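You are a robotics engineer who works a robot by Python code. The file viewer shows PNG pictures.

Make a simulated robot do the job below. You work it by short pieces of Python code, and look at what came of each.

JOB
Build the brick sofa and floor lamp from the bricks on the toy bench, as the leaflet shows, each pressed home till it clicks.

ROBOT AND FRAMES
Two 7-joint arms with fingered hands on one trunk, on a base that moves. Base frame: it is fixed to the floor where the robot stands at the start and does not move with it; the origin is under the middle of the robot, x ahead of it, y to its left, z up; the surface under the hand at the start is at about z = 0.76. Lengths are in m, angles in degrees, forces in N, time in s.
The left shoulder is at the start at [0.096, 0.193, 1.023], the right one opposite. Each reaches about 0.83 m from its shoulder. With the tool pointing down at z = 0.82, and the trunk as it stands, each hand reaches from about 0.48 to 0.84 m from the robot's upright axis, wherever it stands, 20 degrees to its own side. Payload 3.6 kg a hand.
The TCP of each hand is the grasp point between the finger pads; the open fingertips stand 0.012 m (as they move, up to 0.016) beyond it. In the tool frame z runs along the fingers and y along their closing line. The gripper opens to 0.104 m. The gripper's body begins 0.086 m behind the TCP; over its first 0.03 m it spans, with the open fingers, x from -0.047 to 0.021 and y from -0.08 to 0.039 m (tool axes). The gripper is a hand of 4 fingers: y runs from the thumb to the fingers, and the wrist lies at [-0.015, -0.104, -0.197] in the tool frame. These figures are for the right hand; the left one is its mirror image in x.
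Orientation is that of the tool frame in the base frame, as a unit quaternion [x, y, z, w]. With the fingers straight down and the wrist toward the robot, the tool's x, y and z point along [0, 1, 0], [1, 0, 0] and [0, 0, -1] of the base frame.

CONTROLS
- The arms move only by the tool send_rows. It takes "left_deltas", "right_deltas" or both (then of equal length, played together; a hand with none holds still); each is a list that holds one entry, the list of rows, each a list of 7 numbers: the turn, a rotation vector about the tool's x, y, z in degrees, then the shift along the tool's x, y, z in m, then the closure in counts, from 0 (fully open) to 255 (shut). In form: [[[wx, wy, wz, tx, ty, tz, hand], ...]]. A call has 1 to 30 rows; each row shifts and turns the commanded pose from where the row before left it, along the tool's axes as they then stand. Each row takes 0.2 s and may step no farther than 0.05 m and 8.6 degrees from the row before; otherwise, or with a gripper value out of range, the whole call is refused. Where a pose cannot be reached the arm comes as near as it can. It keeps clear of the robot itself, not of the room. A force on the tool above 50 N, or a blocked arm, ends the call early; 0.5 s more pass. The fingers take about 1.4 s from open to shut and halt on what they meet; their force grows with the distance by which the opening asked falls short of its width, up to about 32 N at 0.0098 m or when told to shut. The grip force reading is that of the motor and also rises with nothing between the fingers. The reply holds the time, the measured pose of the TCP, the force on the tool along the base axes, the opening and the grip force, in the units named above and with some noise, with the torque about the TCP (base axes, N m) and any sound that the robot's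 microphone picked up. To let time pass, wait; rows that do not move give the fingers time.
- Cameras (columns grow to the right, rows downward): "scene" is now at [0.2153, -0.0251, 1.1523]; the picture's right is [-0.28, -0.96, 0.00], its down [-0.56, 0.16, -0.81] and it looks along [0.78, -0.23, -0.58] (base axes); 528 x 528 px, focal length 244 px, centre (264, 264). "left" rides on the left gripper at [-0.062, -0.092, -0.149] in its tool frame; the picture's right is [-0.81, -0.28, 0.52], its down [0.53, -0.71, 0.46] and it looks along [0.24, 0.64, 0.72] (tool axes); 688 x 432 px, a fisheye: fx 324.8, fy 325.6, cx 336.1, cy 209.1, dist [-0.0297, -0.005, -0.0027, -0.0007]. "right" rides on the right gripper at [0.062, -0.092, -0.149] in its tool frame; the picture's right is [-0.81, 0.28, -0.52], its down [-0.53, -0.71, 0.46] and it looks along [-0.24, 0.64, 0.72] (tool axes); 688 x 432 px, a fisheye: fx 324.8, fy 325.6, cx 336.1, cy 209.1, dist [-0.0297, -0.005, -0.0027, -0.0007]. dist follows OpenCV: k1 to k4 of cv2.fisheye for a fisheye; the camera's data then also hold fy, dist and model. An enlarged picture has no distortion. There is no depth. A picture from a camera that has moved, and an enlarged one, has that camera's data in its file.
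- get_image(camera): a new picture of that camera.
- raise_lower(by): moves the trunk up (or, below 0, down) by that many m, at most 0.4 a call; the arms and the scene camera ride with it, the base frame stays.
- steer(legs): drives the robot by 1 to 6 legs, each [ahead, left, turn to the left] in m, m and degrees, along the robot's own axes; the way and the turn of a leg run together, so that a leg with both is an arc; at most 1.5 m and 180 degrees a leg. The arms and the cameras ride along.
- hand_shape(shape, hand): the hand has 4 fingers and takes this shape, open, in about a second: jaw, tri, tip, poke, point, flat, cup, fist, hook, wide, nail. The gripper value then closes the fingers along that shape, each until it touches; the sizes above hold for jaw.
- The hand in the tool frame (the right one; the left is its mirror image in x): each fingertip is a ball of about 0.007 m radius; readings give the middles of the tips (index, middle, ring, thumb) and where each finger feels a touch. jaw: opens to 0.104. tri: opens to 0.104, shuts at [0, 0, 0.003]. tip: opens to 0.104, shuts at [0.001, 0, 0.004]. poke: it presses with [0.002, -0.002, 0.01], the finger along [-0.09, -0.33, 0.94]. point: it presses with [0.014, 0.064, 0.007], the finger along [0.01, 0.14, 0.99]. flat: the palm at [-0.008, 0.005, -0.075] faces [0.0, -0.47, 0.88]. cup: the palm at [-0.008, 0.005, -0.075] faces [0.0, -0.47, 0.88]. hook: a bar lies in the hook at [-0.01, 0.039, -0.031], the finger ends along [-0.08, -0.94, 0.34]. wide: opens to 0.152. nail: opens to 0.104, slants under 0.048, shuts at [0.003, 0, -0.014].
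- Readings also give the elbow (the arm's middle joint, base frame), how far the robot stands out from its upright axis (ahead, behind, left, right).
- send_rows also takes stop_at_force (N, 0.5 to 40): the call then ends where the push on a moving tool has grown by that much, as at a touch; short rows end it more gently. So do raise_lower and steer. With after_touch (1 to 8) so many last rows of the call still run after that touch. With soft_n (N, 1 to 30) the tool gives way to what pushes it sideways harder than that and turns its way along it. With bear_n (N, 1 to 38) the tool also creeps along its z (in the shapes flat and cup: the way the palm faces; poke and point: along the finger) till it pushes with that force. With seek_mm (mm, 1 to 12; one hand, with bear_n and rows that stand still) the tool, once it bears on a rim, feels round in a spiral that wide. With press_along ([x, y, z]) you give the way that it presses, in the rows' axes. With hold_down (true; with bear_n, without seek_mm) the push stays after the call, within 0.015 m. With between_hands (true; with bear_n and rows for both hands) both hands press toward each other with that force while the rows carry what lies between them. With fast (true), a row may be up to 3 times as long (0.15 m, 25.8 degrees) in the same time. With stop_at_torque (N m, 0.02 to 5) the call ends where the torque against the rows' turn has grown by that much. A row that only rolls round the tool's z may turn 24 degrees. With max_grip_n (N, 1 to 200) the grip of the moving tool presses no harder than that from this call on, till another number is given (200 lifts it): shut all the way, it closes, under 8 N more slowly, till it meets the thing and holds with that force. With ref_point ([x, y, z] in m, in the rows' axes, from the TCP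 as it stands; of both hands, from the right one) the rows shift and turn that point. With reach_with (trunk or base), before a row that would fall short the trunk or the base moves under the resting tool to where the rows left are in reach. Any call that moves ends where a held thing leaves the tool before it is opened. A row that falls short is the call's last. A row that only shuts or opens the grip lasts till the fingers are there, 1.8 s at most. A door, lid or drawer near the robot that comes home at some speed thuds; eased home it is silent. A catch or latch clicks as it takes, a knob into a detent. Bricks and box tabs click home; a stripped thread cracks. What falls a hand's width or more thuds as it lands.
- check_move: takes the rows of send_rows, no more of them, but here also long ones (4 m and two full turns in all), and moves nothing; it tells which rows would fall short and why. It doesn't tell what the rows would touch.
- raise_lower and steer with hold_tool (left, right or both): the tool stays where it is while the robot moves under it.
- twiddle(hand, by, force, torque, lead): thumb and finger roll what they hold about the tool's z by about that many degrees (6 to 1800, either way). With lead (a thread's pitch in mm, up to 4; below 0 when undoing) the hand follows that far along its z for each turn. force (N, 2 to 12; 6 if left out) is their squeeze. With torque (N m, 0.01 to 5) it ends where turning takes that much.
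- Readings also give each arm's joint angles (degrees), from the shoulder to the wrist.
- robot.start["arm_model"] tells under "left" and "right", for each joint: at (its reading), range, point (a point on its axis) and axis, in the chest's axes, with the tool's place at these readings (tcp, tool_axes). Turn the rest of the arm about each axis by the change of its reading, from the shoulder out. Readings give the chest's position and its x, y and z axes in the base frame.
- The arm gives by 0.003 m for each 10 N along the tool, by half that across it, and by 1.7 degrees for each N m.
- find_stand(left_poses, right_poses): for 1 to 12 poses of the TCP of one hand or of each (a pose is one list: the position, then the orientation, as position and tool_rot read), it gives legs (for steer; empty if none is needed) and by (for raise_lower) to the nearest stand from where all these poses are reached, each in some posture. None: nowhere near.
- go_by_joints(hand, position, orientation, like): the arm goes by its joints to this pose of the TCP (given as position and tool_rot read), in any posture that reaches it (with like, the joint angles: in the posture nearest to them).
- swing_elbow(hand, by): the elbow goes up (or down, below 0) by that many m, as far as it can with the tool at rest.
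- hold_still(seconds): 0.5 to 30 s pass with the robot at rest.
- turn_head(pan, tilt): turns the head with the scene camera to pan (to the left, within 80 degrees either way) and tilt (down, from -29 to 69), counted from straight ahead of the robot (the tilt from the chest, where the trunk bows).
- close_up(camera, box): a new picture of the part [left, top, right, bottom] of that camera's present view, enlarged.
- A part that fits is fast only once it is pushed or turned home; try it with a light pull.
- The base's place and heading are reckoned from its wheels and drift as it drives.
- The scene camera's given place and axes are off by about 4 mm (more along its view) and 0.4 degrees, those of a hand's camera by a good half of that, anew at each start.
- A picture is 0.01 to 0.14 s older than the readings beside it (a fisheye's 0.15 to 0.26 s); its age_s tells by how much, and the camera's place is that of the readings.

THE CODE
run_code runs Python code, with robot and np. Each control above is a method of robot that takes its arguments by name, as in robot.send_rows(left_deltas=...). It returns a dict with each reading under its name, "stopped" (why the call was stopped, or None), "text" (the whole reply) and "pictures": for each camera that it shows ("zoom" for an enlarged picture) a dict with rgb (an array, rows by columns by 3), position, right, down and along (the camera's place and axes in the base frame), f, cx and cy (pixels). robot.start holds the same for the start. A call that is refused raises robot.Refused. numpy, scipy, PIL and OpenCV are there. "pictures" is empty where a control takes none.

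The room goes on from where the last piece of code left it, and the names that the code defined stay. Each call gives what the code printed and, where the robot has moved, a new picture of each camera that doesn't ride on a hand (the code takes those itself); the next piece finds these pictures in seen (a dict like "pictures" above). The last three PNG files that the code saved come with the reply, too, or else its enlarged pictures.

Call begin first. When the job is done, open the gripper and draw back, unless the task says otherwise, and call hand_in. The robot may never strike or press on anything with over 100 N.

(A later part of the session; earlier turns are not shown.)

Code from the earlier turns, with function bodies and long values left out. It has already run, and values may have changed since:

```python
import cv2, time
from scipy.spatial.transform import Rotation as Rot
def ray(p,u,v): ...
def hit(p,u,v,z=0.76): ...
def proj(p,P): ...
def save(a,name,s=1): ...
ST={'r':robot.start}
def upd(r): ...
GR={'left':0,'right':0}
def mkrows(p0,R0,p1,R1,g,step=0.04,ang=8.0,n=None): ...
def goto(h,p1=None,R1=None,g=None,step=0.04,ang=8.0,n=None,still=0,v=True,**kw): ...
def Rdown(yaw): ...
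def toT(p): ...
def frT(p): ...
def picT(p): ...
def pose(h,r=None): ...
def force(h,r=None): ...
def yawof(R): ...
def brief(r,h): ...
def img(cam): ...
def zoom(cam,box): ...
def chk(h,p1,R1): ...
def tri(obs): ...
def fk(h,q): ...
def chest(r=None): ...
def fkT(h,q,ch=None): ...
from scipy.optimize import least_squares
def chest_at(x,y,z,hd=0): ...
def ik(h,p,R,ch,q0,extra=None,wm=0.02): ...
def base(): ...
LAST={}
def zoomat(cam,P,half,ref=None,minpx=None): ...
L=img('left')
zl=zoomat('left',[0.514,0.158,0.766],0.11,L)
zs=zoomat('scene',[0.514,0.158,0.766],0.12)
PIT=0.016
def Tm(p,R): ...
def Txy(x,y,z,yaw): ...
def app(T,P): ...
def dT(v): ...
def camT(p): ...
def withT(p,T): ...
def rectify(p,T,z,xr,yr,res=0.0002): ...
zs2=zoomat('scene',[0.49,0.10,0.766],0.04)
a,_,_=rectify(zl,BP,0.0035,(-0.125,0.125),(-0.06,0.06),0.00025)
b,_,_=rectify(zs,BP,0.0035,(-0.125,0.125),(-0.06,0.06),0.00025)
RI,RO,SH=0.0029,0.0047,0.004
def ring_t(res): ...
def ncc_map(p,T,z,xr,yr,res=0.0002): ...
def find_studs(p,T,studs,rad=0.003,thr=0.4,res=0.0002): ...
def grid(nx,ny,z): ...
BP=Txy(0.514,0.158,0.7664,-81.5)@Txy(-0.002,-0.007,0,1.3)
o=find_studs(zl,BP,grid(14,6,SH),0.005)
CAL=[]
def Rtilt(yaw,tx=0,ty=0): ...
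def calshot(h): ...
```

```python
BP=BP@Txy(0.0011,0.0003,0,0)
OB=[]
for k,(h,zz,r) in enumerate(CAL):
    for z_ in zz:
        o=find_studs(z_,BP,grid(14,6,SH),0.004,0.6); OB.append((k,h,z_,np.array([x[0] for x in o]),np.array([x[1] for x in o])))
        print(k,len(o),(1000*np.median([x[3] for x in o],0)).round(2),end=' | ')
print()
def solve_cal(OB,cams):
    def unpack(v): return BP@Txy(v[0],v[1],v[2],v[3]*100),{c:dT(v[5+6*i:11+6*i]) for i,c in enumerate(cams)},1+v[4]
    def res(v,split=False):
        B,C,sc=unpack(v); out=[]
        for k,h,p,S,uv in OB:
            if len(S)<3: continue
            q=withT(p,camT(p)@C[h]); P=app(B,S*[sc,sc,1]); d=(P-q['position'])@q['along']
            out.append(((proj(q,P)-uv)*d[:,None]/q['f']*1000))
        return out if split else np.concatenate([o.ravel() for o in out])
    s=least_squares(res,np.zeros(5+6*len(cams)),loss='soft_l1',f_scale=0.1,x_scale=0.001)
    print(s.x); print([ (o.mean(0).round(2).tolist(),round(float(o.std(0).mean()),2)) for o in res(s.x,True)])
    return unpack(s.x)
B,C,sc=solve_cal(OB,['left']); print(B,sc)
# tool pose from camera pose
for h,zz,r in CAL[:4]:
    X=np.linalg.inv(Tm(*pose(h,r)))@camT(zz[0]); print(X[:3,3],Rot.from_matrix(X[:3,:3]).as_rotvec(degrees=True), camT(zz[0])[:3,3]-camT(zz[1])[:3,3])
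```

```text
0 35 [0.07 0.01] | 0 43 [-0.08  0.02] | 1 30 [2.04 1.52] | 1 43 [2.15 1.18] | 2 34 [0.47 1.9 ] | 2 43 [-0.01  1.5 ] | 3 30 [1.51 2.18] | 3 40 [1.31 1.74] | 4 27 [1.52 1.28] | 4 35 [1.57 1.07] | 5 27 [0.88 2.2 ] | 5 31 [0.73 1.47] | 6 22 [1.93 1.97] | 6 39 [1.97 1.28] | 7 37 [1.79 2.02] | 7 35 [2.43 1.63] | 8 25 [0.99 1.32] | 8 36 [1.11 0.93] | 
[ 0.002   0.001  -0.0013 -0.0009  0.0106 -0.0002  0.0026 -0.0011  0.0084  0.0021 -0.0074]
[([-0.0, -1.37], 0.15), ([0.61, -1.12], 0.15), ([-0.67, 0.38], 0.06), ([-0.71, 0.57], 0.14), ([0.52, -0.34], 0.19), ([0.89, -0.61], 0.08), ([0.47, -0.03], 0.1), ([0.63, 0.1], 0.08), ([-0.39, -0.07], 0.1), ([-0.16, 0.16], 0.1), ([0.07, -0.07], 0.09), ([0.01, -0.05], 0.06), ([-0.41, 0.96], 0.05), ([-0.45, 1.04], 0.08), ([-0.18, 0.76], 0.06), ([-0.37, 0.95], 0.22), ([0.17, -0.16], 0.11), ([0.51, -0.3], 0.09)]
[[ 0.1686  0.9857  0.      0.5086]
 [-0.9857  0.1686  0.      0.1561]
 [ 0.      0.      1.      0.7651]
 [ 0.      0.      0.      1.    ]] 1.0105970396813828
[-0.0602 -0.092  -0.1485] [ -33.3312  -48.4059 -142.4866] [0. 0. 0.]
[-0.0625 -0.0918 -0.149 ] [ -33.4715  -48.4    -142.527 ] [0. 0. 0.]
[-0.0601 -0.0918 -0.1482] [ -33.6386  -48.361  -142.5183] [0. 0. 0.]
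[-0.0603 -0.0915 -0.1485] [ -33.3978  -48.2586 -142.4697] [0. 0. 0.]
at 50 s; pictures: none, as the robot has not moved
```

```python
for h,zz,r in CAL:
    X=np.linalg.inv(Tm(*pose(h,r)))@camT(zz[0]); pf,Rf,_,_=fkT(h,r[h+'_joint angles'],chest(r)); Xf=np.linalg.inv(Tm(pf,Rf))@camT(zz[0])
    print(X[:3,3],Rot.from_matrix(X[:3,:3]).as_rotvec(degrees=True).round(2),Xf[:3,3],chest(r)[0])
for i in range(5):
    r=upd(robot.hold_still(seconds=0.5)); p=img('left'); z_=zoomat('left',app(BP,[-0.03,0,0]),0.04,p)
    o=find_studs(z_,BP,grid(14,6,SH),0.004,0.6)
    print(pose('left')[0],r['left_tool_rot'],p['position'],p['along'],z_['position'],(1000*np.median([x[3] for x in o],0)).round(2),r['left_joint angles'])
```

```text
[-0.0602 -0.092  -0.1485] [ -33.33  -48.41 -142.49] [-0.0616 -0.0922 -0.1495] [0.027  0.0814 1.1092]
[-0.0625 -0.0918 -0.149 ] [ -33.47  -48.4  -142.53] [-0.0618 -0.0919 -0.1497] [0.027  0.08   1.1092]
[-0.0601 -0.0918 -0.1482] [ -33.64  -48.36 -142.52] [-0.0607 -0.091  -0.1473] [0.0266 0.0813 1.1089]
[-0.0603 -0.0915 -0.1485] [ -33.4   -48.26 -142.47] [-0.0602 -0.0911 -0.1477] [0.0265 0.0812 1.1089]
[-0.0619 -0.0921 -0.1485] [ -33.59  -48.34 -142.49] [-0.0617 -0.0917 -0.1485] [0.0275 0.0817 1.1099]
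[-0.0599 -0.0919 -0.1477] [ -33.44  -48.16 -142.56] [-0.0614 -0.0908 -0.148 ] [0.0274 0.0817 1.1099]
[-0.0619 -0.0905 -0.149 ] [ -33.56  -48.26 -142.48] [-0.0627 -0.0914 -0.1478] [0.0274 0.0817 1.1102]
[-0.0608 -0.0903 -0.1492] [ -33.27  -48.39 -142.54] [-0.0612 -0.0935 -0.1506] [0.0286 0.0803 1.1091]
[-0.0612 -0.0893 -0.1493] [ -33.46  -48.19 -142.56] [-0.062  -0.0905 -0.1499] [0.026  0.0809 1.1082]
[0.5094 0.1999 0.829 ] [0.709, 0.706, 0.003, 0.002] [0.4537 0.106  0.9776] [ 0.4826  0.4981 -0.7203] [0.4537 0.106  0.9776] [0.99 1.58] [99.0, 35.8, -74.7, 111.5, 34.7, -100.5, 90.9]
[0.5094 0.1999 0.829 ] [0.709, 0.706, 0.003, 0.002] [0.4537 0.106  0.9777] [ 0.4827  0.4981 -0.7202] [0.4537 0.106  0.9777] [0.94 1.59] [99.0, 35.8, -74.7, 111.5, 34.7, -100.5, 90.9]
[0.5094 0.1999 0.829 ] [0.709, 0.706, 0.003, 0.002] [0.4537 0.106  0.9776] [ 0.4827  0.4982 -0.7202] [0.4537 0.106  0.9776] [0.88 1.53] [99.0, 35.8, -74.7, 111.5, 34.7, -100.5, 90.9]
[0.5093 0.2    0.829 ] [0.709, 0.706, 0.003, 0.002] [0.4537 0.106  0.9776] [ 0.4826  0.4981 -0.7202] [0.4537 0.106  0.9776] [0.9  1.53] [99.0, 35.8, -74.7, 111.5, 34.7, -100.5, 90.9]
[0.5093 0.2    0.829 ] [0.709, 0.706, 0.003, 0.002] [0.4537 0.106  0.9776] [ 0.4827  0.4982 -0.7202] [0.4537 0.106  0.9776] [0.9  1.52] [99.0, 35.8, -74.7, 111.5, 34.7, -100.5, 90.9]
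at 52 s; pictures: scene, 106_zoom.png, 109_zoom.png, 112_zoom.png
```

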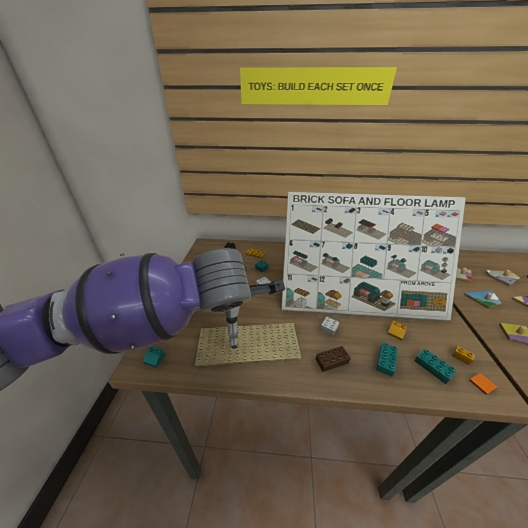

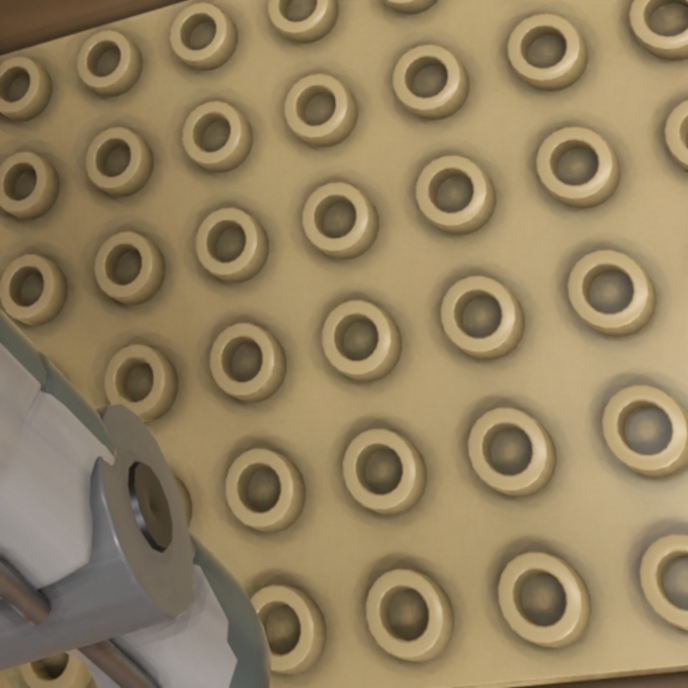

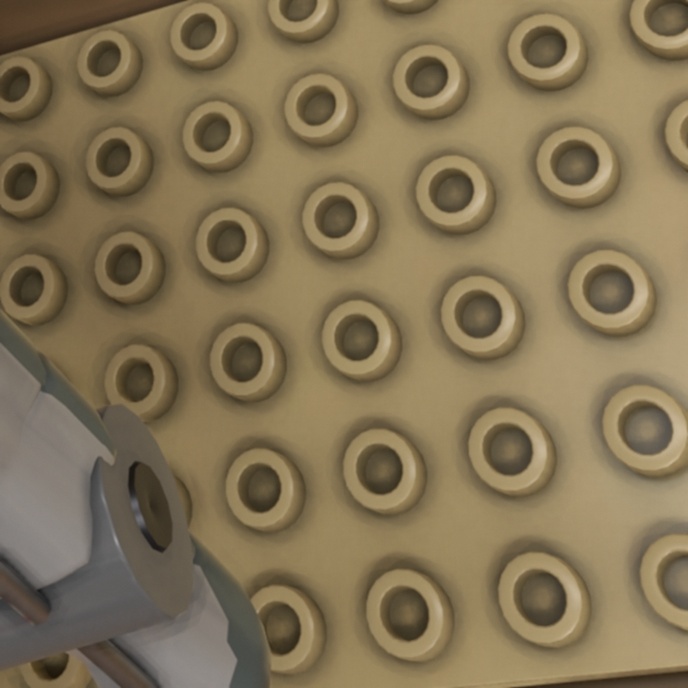

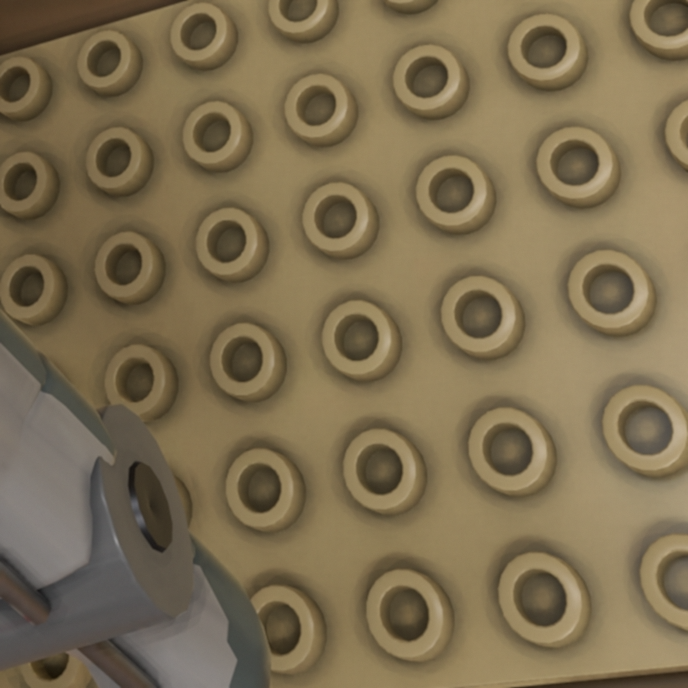

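```python
import os,glob
def pnp(obs,T0,prior=None):
    # obs: list of (pic,S,uv); object pose in world as given by the pics' camera poses
    def res(v):
        T=T0@dT(v); out=[]
        for p,S,uv in obs:
            P=app(T,S); d=(P-p['position'])@p['along']
            out.append(((proj(p,P)-uv)*d[:,None]/p['f']*1000).ravel())
        if prior is not None: out.append(v*prior)
        return np.concatenate(out)
    s=least_squares(res,np.zeros(6),loss='soft_l1',f_scale=0.1,x_scale=0.001)
    return T0@dT(s.x),float(np.sqrt(np.mean(s.fun**2)))
def campose(h):
    p=img(h); obs=[]
    for dx in (-0.055,0.055):
        z_=zoomat(h,app(BP,[dx,0,0]),0.05,p); o=find_studs(z_,BP,grid(14,6,SH),0.004,0.6)
        obs.append((z_,np.array([x[0] for x in o]),np.array([x[1] for x in o])))
    T,e=pnp(obs,BP); return BP@np.linalg.inv(T)@camT(p),e,camT(p)
BP=B.copy()
def step(h,t=(0,0,0),w=(0,0,0),still=2,**kw):
    return upd(robot.send_rows(**{h+'_deltas':[[[*map(float,w),*map(float,t),GR[h]]]+[[0,0,0,0,0,0,GR[h]]]*still]},**kw))
XC=Tm([-0.061,-0.0913,-0.1487],Rot.from_rotvec([-33.46,-48.3,-142.52],degrees=True))
r=goto('left',[0.51,0.21,0.83],Rdown(9),still=3)
C0,e,Cr=campose('left'); T0=C0@np.linalg.inv(XC); Tr0=Tm(*pose('left'))
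tot=np.zeros(3)
for t in [(0.0005,0,0),(0.0005,0,0),(-0.001,0,0),(0,0.001,0),(0,-0.001,0),(0,0,0.001),(0,0,0),(0.03,0,-0.001),(-0.03,0,0),(0,0.04,0),(0,-0.04,-0.04),(0,0,0.04)]:
    step('left',t); tot+=t
    C1,e,Cr=campose('left'); D=np.linalg.inv(T0)@C1@np.linalg.inv(XC); Dr=np.linalg.inv(Tr0)@Tm(*pose('left'))
    print((tot*1000).round(1),(D[:3,3]*1000).round(2),Rot.from_matrix(D[:3,:3]).as_rotvec(degrees=True).round(2),round(e,3),'read',(Dr[:3,3]*1000).round(2))
save(np.zeros((8,8,3)),'x.png')
```

```text
t=53.4 left p=[0.5112 0.2115 0.8304] yaw=8.7 z=[-0.001  0.003 -1.   ] F=[ 0.3 -0.3 -0.3] T=[ 0.    0.04 -0.01] w=0.1038 gf=0.0 stop=None
[0.5 0.  0. ] [ 0.19 -0.08  0.2 ] [-0.01 -0.04 -0.14] 0.033 read [-0.03 -0.1   0.1 ]
[1. 0. 0.] [ 1.18 -0.04  1.17] [-0.02 -0.03 -0.13] 0.029 read [ 0.29 -0.09  0.1 ]
[0. 0. 0.] [0.09 0.94 1.36] [-0.01 -0.03 -0.13] 0.031 read [-0.26  0.91  2.3 ]
[0. 1. 0.] [0.12 0.94 1.16] [-0.   -0.04 -0.12] 0.03 read [-0.26  0.91  2.3 ]
[0. 0. 0.] [0.19 0.95 1.21] [ 0.01 -0.03 -0.13] 0.031 read [-0.16  0.88  2.3 ]
[0. 0. 1.] [0.14 0.94 1.18] [ 0.   -0.03 -0.13] 0.03 read [-0.16  0.88  2.3 ]
[0. 0. 1.] [0.14 0.95 1.2 ] [ 0.01 -0.03 -0.13] 0.03 read [-0.16  0.88  2.3 ]
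[30.  0.  0.] [30.84  0.28  1.31] [-0.05 -0.12 -0.11] 0.028 read [29.64  1.04  1.18]
[0. 0. 0.] [-0.27  0.22  1.15] [-0.03  0.03 -0.16] 0.026 read [ 0.02 -0.63  0.1 ]
[ 0. 40.  0.] [ 0.3  39.74  1.04] [ 0.21  0.08 -0.15] 0.044 read [ 0.04 39.86  0.38]
Traceback (most recent call last):
  File "code20", line 28, in <module>
    step('left',t); tot+=t
    ~~~~^^^^^^^^^^
  File "code20", line 22, in step
    return upd(robot.send_rows(**{h+'_deltas':[[[*map(float,w),*map(float,t),GR[h]]]+[[0,0,0,0,0,0,GR[h]]]*still]},**kw))
               ~~~~~~~~~~~~~~~^^^^^^^^^^^^^^^^^^^^^^^^^^^^^^^^^^^^^^^^^^^^^^^^^^^^^^^^^^^^^^^^^^^^^^^^^^^^^^^^^^^^^^^^^^
Refused: row 1 steps farther than a row can; nothing moved
at 61 s; pictures: scene, 153_zoom.png, 156_zoom.png, 157_zoom.png
```

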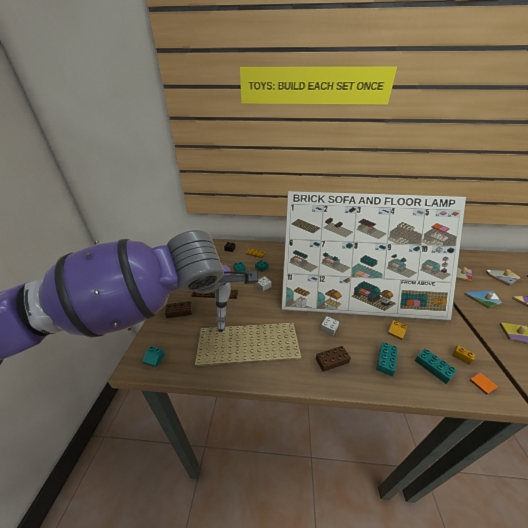

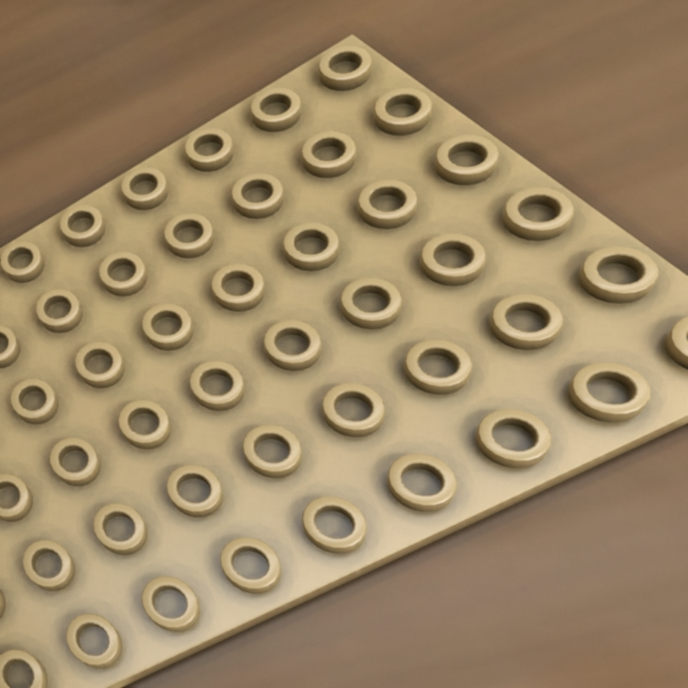

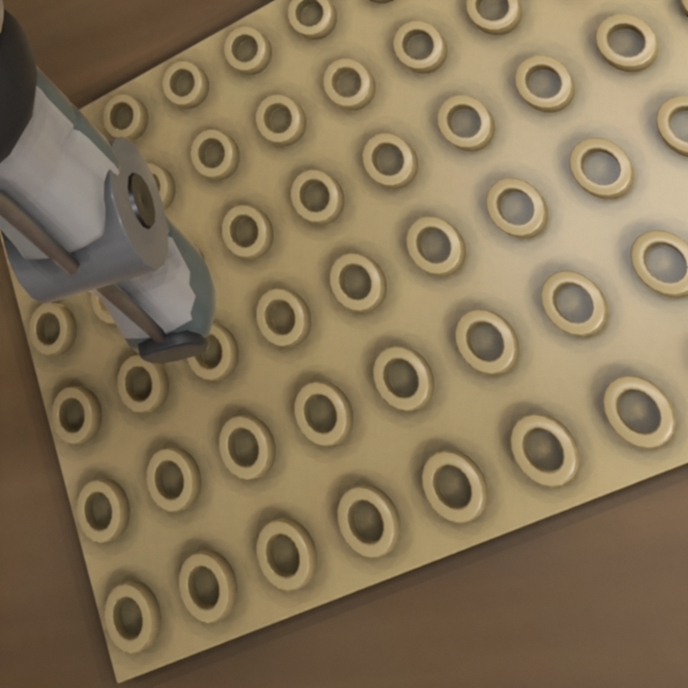

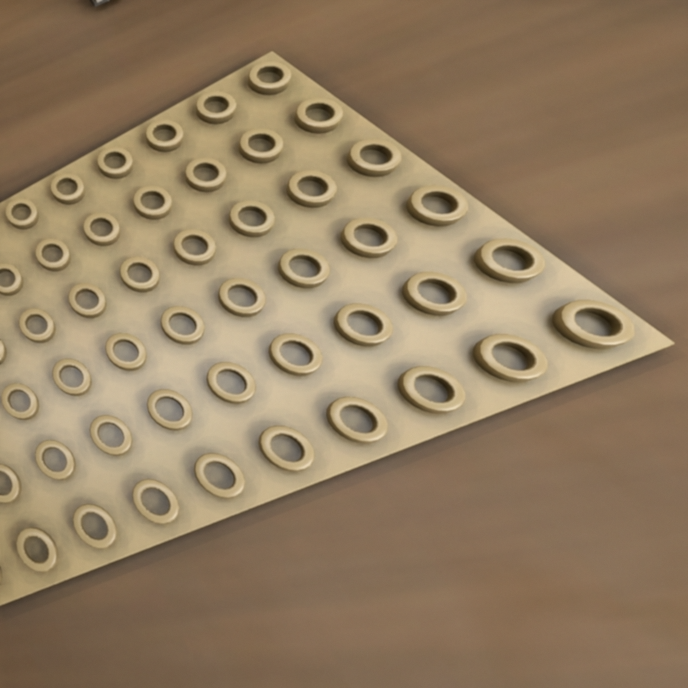

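```python
HE=[]
for k,(h,zz,r) in enumerate(CAL):
    obs=[(p,S,uv) for kk,hh,p,S,uv in OB if kk==k]
    T,e=pnp(obs,BP); HE.append((np.linalg.inv(T)@camT(zz[0]),camT(zz[0]),Tm(*pose(h,r))))
def v6(T): return np.concatenate([T[:3,3],Rot.from_matrix(T[:3,:3]).as_rotvec()])
def solve_he(HE,B0,X0,fixB=False):
    def un(v): return (B0 if fixB else B0@Txy(v[0],v[1],v[2],np.degrees(v[3]))),dT(v[4:10]),X0@dT(v[10:16])
    def res(v):
        B,C,X=un(v); out=[v[4:7]/0.002,v[7:10]/0.004,v[10:13]/0.002,v[13:]/0.004,v[:4]*1]
        for Tb,Cr,Tr in HE:
            Ct=B@Tb; w=np.array([1/0.0007]*3+[1/0.002]*3)
            out.append(v6(np.linalg.inv(Cr@C)@Ct)*w); out.append(v6(np.linalg.inv(Tr)@Ct@np.linalg.inv(X))*w)
        return np.concatenate(out)
    s=least_squares(res,np.zeros(16),x_scale=0.001); print(s.x); print('rms',np.sqrt((s.fun[16:].reshape(-1,12)**2).mean(0)).round(2))
    print('sd',np.sqrt(np.diag(np.linalg.inv(s.jac.T@s.jac))))
    return un(s.x)
B,Cl,Xl=solve_he(HE,BP,XC); print(B,Xl)
```

```text
[ 0.0001  0.0001  0.0013  0.0005  0.0009  0.0006  0.      0.0032 -0.0008 -0.0039  0.0008  0.0006  0.0001  0.0034 -0.0008 -0.0038]
rms [0.69 0.88 0.68 0.65 0.81 0.64 0.61 0.77 0.85 0.47 0.71 1.07]
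sd [0.0003 0.0003 0.0009 0.002  0.0005 0.0005 0.0007 0.0012 0.001  0.0016 0.0005 0.0005 0.0007 0.0012 0.001  0.0016]
[[ 0.1691  0.9856  0.      0.5087]
 [-0.9856  0.1691  0.      0.156 ]
 [ 0.      0.      1.      0.7664]
 [ 0.      0.      0.      1.    ]] [[-0.8123  0.5299  0.2436 -0.0613]
 [-0.2705 -0.7123  0.6476 -0.0919]
 [ 0.5167  0.4601  0.722  -0.1479]
 [ 0.      0.      0.      1.    ]]
at 61 s; pictures: none, as the robot has not moved
```

```python
BP=B.copy(); ZT=0.760
CC={'left':Cl,'right':np.eye(4),'scene':np.eye(4)}; XT={'left':Xl}
def _fix(p,cam):
    q=picT(p); q['raw']=camT(q); q=withT(q,q['raw']@CC[cam]); q['cam']=cam; return q
def img(cam): return _fix(robot.get_image(camera=cam)['pictures'][cam],cam)
def zoom(cam,box): return _fix(robot.close_up(camera=cam, box=[float(b) for b in box])['pictures']['zoom'],cam)
HB,HP,LIP,GAP=0.0192,0.0064,0.0064,0.0001
def mkpart(nx,ny,h,kind='brick',lip=None):
    a,b=nx*PIT/2-GAP,ny*PIT/2-GAP
    if kind=='slope':
        prof=[(-a,0),(a,0),(a,lip or LIP),(0,h),(-a,h)]; st=np.array([[-PIT/2,s*PIT/2,h+SH] for s in(-1,1)])
    else:
        prof=[(-a,0),(a,0),(a,h),(-a,h)]; st=grid(nx,ny,h+SH) if kind!='tile' else np.zeros((0,3))
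    n=len(prof); N=[]
    for i in range(n):
        d=np.subtract(prof[(i+1)%n],prof[i]); d=d/np.linalg.norm(d); N.append(np.array([d[1],0,-d[0]]))
    E=[]
    for i in range(n):
        p,q=prof[i],prof[(i+1)%n]
        for s in(-1,1): E.append((np.array([p[0],s*b,p[1]]),np.array([q[0],s*b,q[1]]),N[i],np.array([0,s,0.])))
        E.append((np.array([p[0],-b,p[1]]),np.array([p[0],b,p[1]]),N[i-1],N[i]))
    return dict(E=E,studs=st,h=h,nx=nx,ny=ny,kind=kind,c=np.array([0,0,h/2]))
def samples(M,T,p,ds=0.001,rings=False):
    c=app(np.linalg.inv(T),p['position']); P=[];D=[];K=[]
    for k,(a,b,n1,n2) in enumerate(M['E']):
        v=c-(a+b)/2; v/=np.linalg.norm(v); f1,f2=n1@v,n2@v
        if max(f1,f2)<0.03: continue
        if f1>0 and f2>0 and min(f1,f2)<0.12: continue
        L=np.linalg.norm(b-a); n=max(2,int(L/ds)); t=(np.arange(n)+0.5)/n; t=t[(t*L>0.0008)&((1-t)*L>0.0008)]
        P.append(a+t[:,None]*(b-a)); D.append(np.tile((b-a)/L,(len(t),1))); K+=[k]*len(t)
    if rings:
        th=np.arange(12)*np.pi/6
        for s in M['studs']:
            for r_ in (RI,RO):
                P.append(s+r_*np.stack([np.cos(th),np.sin(th),0*th],1)); D.append(np.stack([-np.sin(th),np.cos(th),0*th],1)); K+=[-1]*12
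    return np.vstack(P),np.vstack(D),np.array(K)
def prep(p):
    if 'g' not in p:
        p['g']=cv2.GaussianBlur(np.sqrt(p['rgb'].astype(np.float32)+4)*16,(0,0),0.9)
    return p['g']
def look(g,uv):
    sh=uv.shape[:-1]; u=uv.reshape(-1,2).astype(np.float32)-0.5; n=len(u); pad=(-n)%1000
    u=np.vstack([u,np.zeros((pad,2),np.float32)]).reshape(-1,1000,2)
    return cv2.remap(g,u[...,0].copy(),u[...,1].copy(),cv2.INTER_LINEAR,borderMode=cv2.BORDER_REPLICATE).reshape(-1,g.shape[2])[:n].reshape(*sh,-1)
def normals(p,T,P,D):
    uv=proj(p,app(T,P)); t=proj(p,app(T,P+D*0.0005))-uv; t/=np.linalg.norm(t,axis=1)[:,None]+1e-12
    return uv,t,np.stack([-t[:,1],t[:,0]],1)
def coarse(M,T,pics,rad=0.008,dyaw=12,dstep=0.0008,ystep=2,axes=None):
    o=np.arange(-rad,rad+1e-9,dstep); OX,OY=np.meshgrid(o,o); best=(-1,None)
    ax=np.array(axes if axes is not None else [T[:3,0],T[:3,1]])
    O=OX.ravel()[:,None]*ax[0]+OY.ravel()[:,None]*ax[1]
    for yw in np.arange(-dyaw,dyaw+.01,ystep):
        T1=T@Txy(0,0,0,yw); sc=0
        for p in pics:
            mm=p['f']/np.linalg.norm(T[:3,3]-p['position'])/1000
            if 'gc' not in p: p['gc']=cv2.GaussianBlur(prep(p),(0,0),max(0.5,0.25*mm))
            P,D,K=samples(M,T1,p,0.002,True); uv,t,n=normals(p,T1,P,D)
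            U=proj(p,(app(T1,P)[None]+O[:,None]).reshape(-1,3)).reshape(len(O),-1,2); k=max(1.2,0.45*mm)
            d=np.linalg.norm(look(p['gc'],U+n*k)-look(p['gc'],U-n*k),axis=2); sc=sc+np.minimum(d,25).mean(1)
        i=sc.argmax()
        if sc[i]>best[0]: T2=T1.copy(); T2[:3,3]+=O[i]; best=(sc[i],T2)
    return best[1],best[0]
def edge_obs(M,T,p,rad,thr=4.0):
    P,D,K=samples(M,T,p); uv,t,n=normals(p,T,P,D); g=prep(p); H,W=g.shape[:2]
    mm=np.linalg.norm(proj(p,app(T,M['c'])+0.001*p['right'])-proj(p,app(T,M['c'])))
    k=max(3,int(rad*1000*mm*2)); s=np.arange(-k-2,k+3)*0.5
    pr=sum(look(g,uv[:,None]+s[None,:,None]*n[:,None]+a*0.3*mm*t[:,None]) for a in(-1,0,1))/3
    G=np.linalg.norm(pr[:,4:]-pr[:,:-4],axis=2); s=s[2:-2]
    Gw=G*np.exp(-0.5*(s/(s[-1]*0.9))**2); i=Gw.argmax(1); ii=np.clip(i,1,len(s)-2); r=np.arange(len(i))
    a,b,c=G[r,ii-1],G[r,ii],G[r,ii+1]; off=s[ii]+0.5*np.clip(0.5*(a-c)/np.minimum(a-2*b+c,-1e-6),-1,1)
    ok=(i==ii)&(b>thr)&(uv.min(1)>4)&(uv[:,0]<W-4)&(uv[:,1]<H-4)
    if 'mask' in p: ok&=look(p['mask'],uv)[:,0]<0.5
    return P[ok],(uv+off[:,None]*n)[ok],n[ok],np.minimum(b[ok]/12,1),K[ok],mm,len(P)
def fit(M,T,pics,dof='plane',prior=None,rads=(0.0015,0.001,0.0006,0.0004),Tp=None,sthr=0.5,v=True):
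    idx={'plane':[0,1,5],'z':[0,1,2,5],'all':[0,1,2,3,4,5]}[dof]; Tp=T.copy() if Tp is None else Tp
    for rad in rads:
        eo=[edge_obs(M,T,p,rad) for p in pics]
        so=[find_studs(p,T,M['studs'],max(rad,0.001),sthr) if len(M['studs']) else [] for p in pics]
        def mk(x):
            w=np.zeros(6); w[idx]=x; return T@dT(w)
        def res(x):
            T1=mk(x); out=[]
            for p,(P,uv,n,w,K,mm,_),o in zip(pics,eo,so):
                if len(P): out.append(((proj(p,app(T1,P))-uv)*n).sum(1)/mm*w)
                if o:
                    d=((proj(p,app(T1,[q[0] for q in o]))-np.array([q[1] for q in o]))/mm).ravel(); out+= [d]*10
            if prior is not None: out+=[v6(np.linalg.inv(Tp)@T1)/np.array(prior)*0.04]*25
            return np.concatenate(out)
        s=least_squares(res,np.zeros(len(idx)),loss='cauchy',f_scale=rad*250,x_scale=np.array([.001]*3+[.03]*3)[idx]); T=mk(s.x)
    info=[(int((np.abs(((proj(p,app(T,e[0]))-e[1])*e[2]).sum(1)/e[5])<0.2).sum()) if len(e[0]) else 0,e[6],len(o)) for p,e,o in zip(pics,eo,so)]
    if v: print('  fit inl/edges/studs',info)
    return T
def draw(p,items,s=1.5,crop=None):
    im=cv2.resize(np.clip((p['rgb']/255.)**0.75*255,0,255).astype(np.uint8),None,fx=s,fy=s,interpolation=cv2.INTER_CUBIC)
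    for M,T,*col in items:
        P,D,K=samples(M,T,p,0.0015,True)
        for u,v_ in proj(p,app(T,P))*s:
            if abs(u)<5000 and abs(v_)<5000: cv2.circle(im,(int((u-.5)*4),int((v_-.5)*4)),4,col[0] if col else (255,0,255),-1,cv2.LINE_AA,2)
    return im
def row(ims,H=760): return np.hstack([cv2.resize(i,(int(i.shape[1]*H/i.shape[0]),H),interpolation=cv2.INTER_AREA) for i in ims])
def show(pics,items,name='a.png',H=760): save(row([draw(p,items,H/p['rgb'].shape[0]) for p in pics],H),name)
def desc(T):
    e=Rot.from_matrix(T[:3,:3]).as_euler('xyz',degrees=True); return f"xyz={T[:3,3].round(4)} rpy={e.round(1)}"
B24=mkpart(4,2,HB); B22=mkpart(2,2,HB); P28=mkpart(8,2,HP); P24=mkpart(4,2,HP); T22=mkpart(2,2,HP,'tile'); SL=mkpart(2,2,HB,'slope'); BASE=mkpart(14,6,HP)
r=goto('left',[0.58,0.37,0.84],Rdown(20),still=3)
L=img('left'); save(L['rgb'],'l.png',1.5)
s=img('scene'); print(hit(s,179,306,0.779),hit(s,167,309,0.779),hit(s,191,304,0.779))
zl=zoomat('left',[0.615,0.35,0.77],0.05,L); save(zl['rgb'],'a.png')
```

```text
t=62.0 left p=[0.5813 0.3695 0.8386] yaw=19.9 z=[ 0.003 -0.003 -1.   ] F=[-0.1  0.6  0.2] T=[ 0.    0.02 -0.01] w=0.1038 gf=0.1 stop=None
[0.5984 0.3477 0.779 ] [0.5853 0.3744 0.779 ] [0.6082 0.3191 0.779 ]
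at 62 s; pictures: scene, l.png, a.png
```

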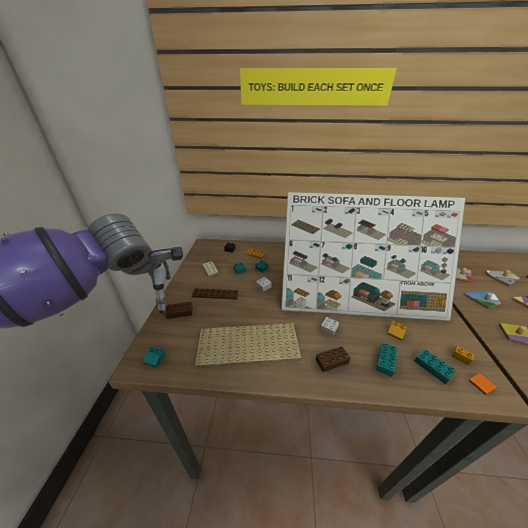

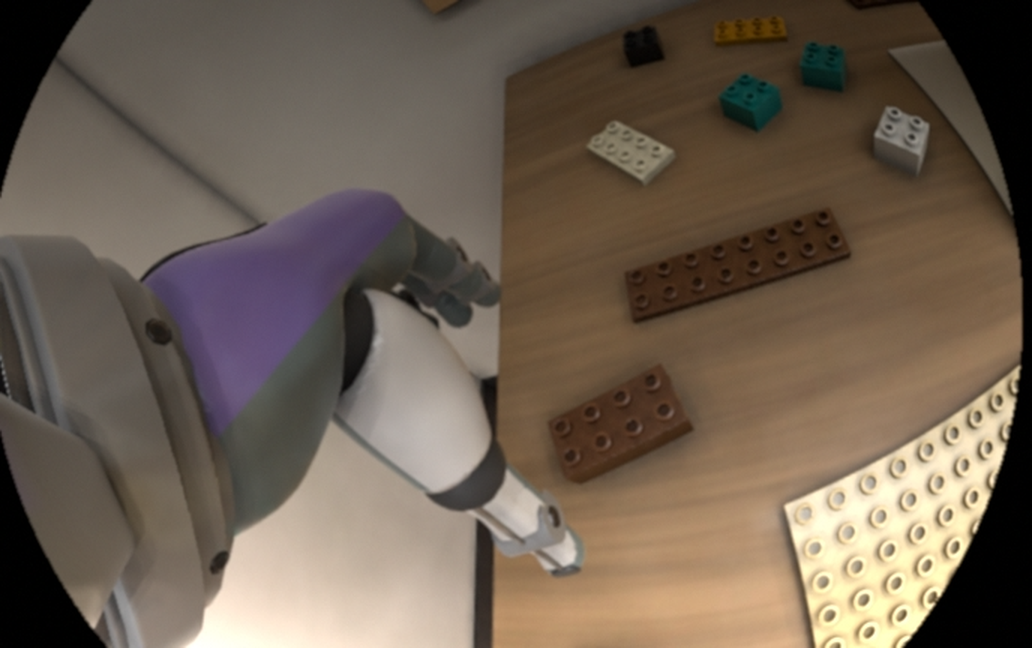

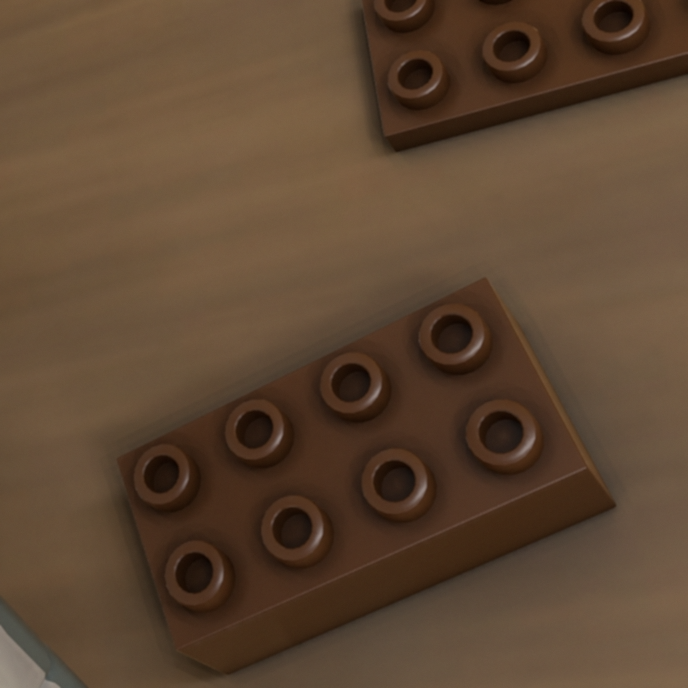

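```python
def locate(M,cam,P,yaw,ref=None,rad=0.01,dyaw=16,dof='plane',half=None,z=None):
    T=Txy(P[0],P[1],ZT if z is None else z,yaw)
    z_=zoomat(cam,app(T,M['c']),half or (M['nx']*PIT/2+0.02),ref)
    T,sc=coarse(M,T,[z_],rad,dyaw); T=fit(M,T,[z_],dof); print('  ',desc(T),round(float(sc),1)); return T,z_
t0=time.time()
c=hit(zl,352,455,0.779); d=hit(zl,585,468,0.779)-hit(zl,178,650,0.779)
Tb1,z1=locate(B24,'left',c,np.degrees(np.arctan2(d[1],d[0])),L,dof='z')
c=hit(L,738/1.5,258/1.5,0.766)
Tp1,z2=locate(P28,'left',c,-90,L,dof='z')
print(time.time()-t0)
show([z1,z2],[(B24,Tb1),(P28,Tp1)],H=900)
```

```text
fit inl/edges/studs [(256, 275, 8)]
   xyz=[0.589  0.3473 0.7578] rpy=[  0.    0.  -73.7] 19.7
  fit inl/edges/studs [(272, 441, 16)]
   xyz=[0.6644 0.272  0.7596] rpy=[  0.    0.  -88.8] 19.8
7.381093263626099
at 62 s; pictures: a.png
```

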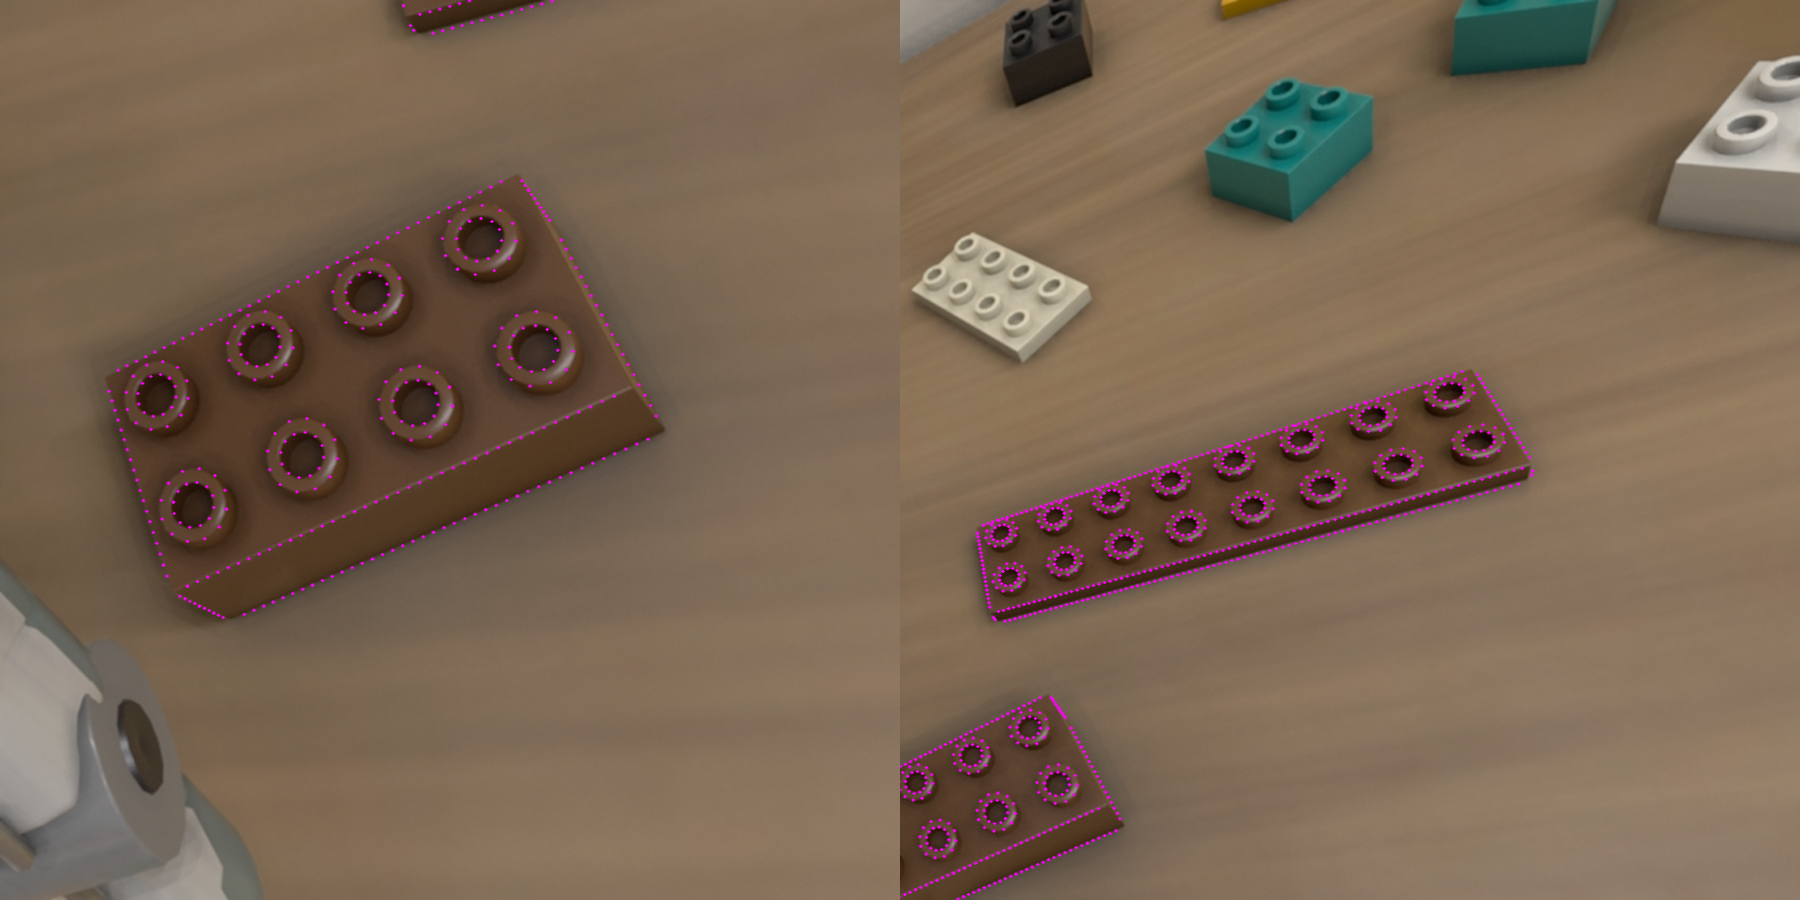

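```python
def geofit(nx,ny,h0,T,p,kind='brick'):
    M=mkpart(nx,ny,h0,kind); a,b=nx*PIT/2-GAP,ny*PIT/2-GAP
    P,uv,n,w,K,mm,_=edge_obs(M,T,p,0.0007); o=find_studs(p,T,M['studs'],0.0015,0.5)
    def res(v):
        T1=T@Txy(v[0],v[1],v[2],v[3]*100); Q=P.copy()
        Q[:,2]=h0-(h0-P[:,2])*(1+v[4]/h0); Q[:,0]*=1-v[5]/a; Q[:,1]*=1-v[5]/b
        S=np.array([q[0] for q in o])+[0,0,v[6]]
        return np.concatenate([((proj(p,app(T1,Q))-uv)*n).sum(1)/mm*w]+[((proj(p,app(T1,S))-np.array([q[1] for q in o]))/mm).ravel()]*5)
    s=least_squares(res,np.zeros(7),loss='cauchy',f_scale=0.15,x_scale=0.001); v=s.x
    print('top z',round(T[2,3]+v[2]+h0,4),'h',round((h0+v[4])*1000,2),'gap',round((GAP+v[5])*1000,2),'stud',round((SH+v[6])*1000,2))
geofit(4,2,HB,Tb1,z1); geofit(8,2,HP,Tp1,z2)
BP0=BP@Txy(0,0,-HP,0)
for k in (1,2,8):
    for p in CAL[k][1]:
        p=withT(p,camT(p)@Cl); T=fit(BASE,BP0,[p],'z',v=False); geofit(14,6,HP,T,p)
s=img('scene'); zs=zoomat('scene',app(BP,[-0.06,0,0]),0.06,s); zs2=zoomat('scene',app(BP,[0.06,0,0]),0.06,s)
T,sc=coarse(BASE,BP0,[zs,zs2],0.007,1,ystep=1); T=fit(BASE,T,[zs,zs2],'all'); print(desc(T),desc(BP0)); geofit(14,6,HP,T,zs); geofit(14,6,HP,T,zs2)
show([zs,zs2],[(BASE,T)],H=900); Tsc=T
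```

```text
top z 0.7776 h 18.83 gap 0.15 stud 4.02
top z 0.7658 h 5.59 gap 0.13 stud 4.23
top z 0.7666 h 5.88 gap 0.28 stud 3.87
top z 0.7662 h 5.65 gap 0.27 stud 4.2
top z 0.765 h 2.73 gap -0.03 stud 4.54
top z 0.7642 h -1.55 gap -0.44 stud 5.19
top z 0.7666 h 6.88 gap 0.38 stud 3.73
top z 0.7668 h 10.06 gap 0.64 stud 3.45
  fit inl/edges/studs [(375, 857, 54), (343, 857, 54)]
xyz=[0.5095 0.154  0.762 ] rpy=[  0.4   0.1 -80.5] xyz=[0.5087 0.156  0.76  ] rpy=[  0.    0.  -80.3]
top z 0.7684 h 5.69 gap 0.13 stud 4.19
top z 0.7683 h 5.69 gap 0.15 stud 4.23
at 62 s; pictures: a.png
```

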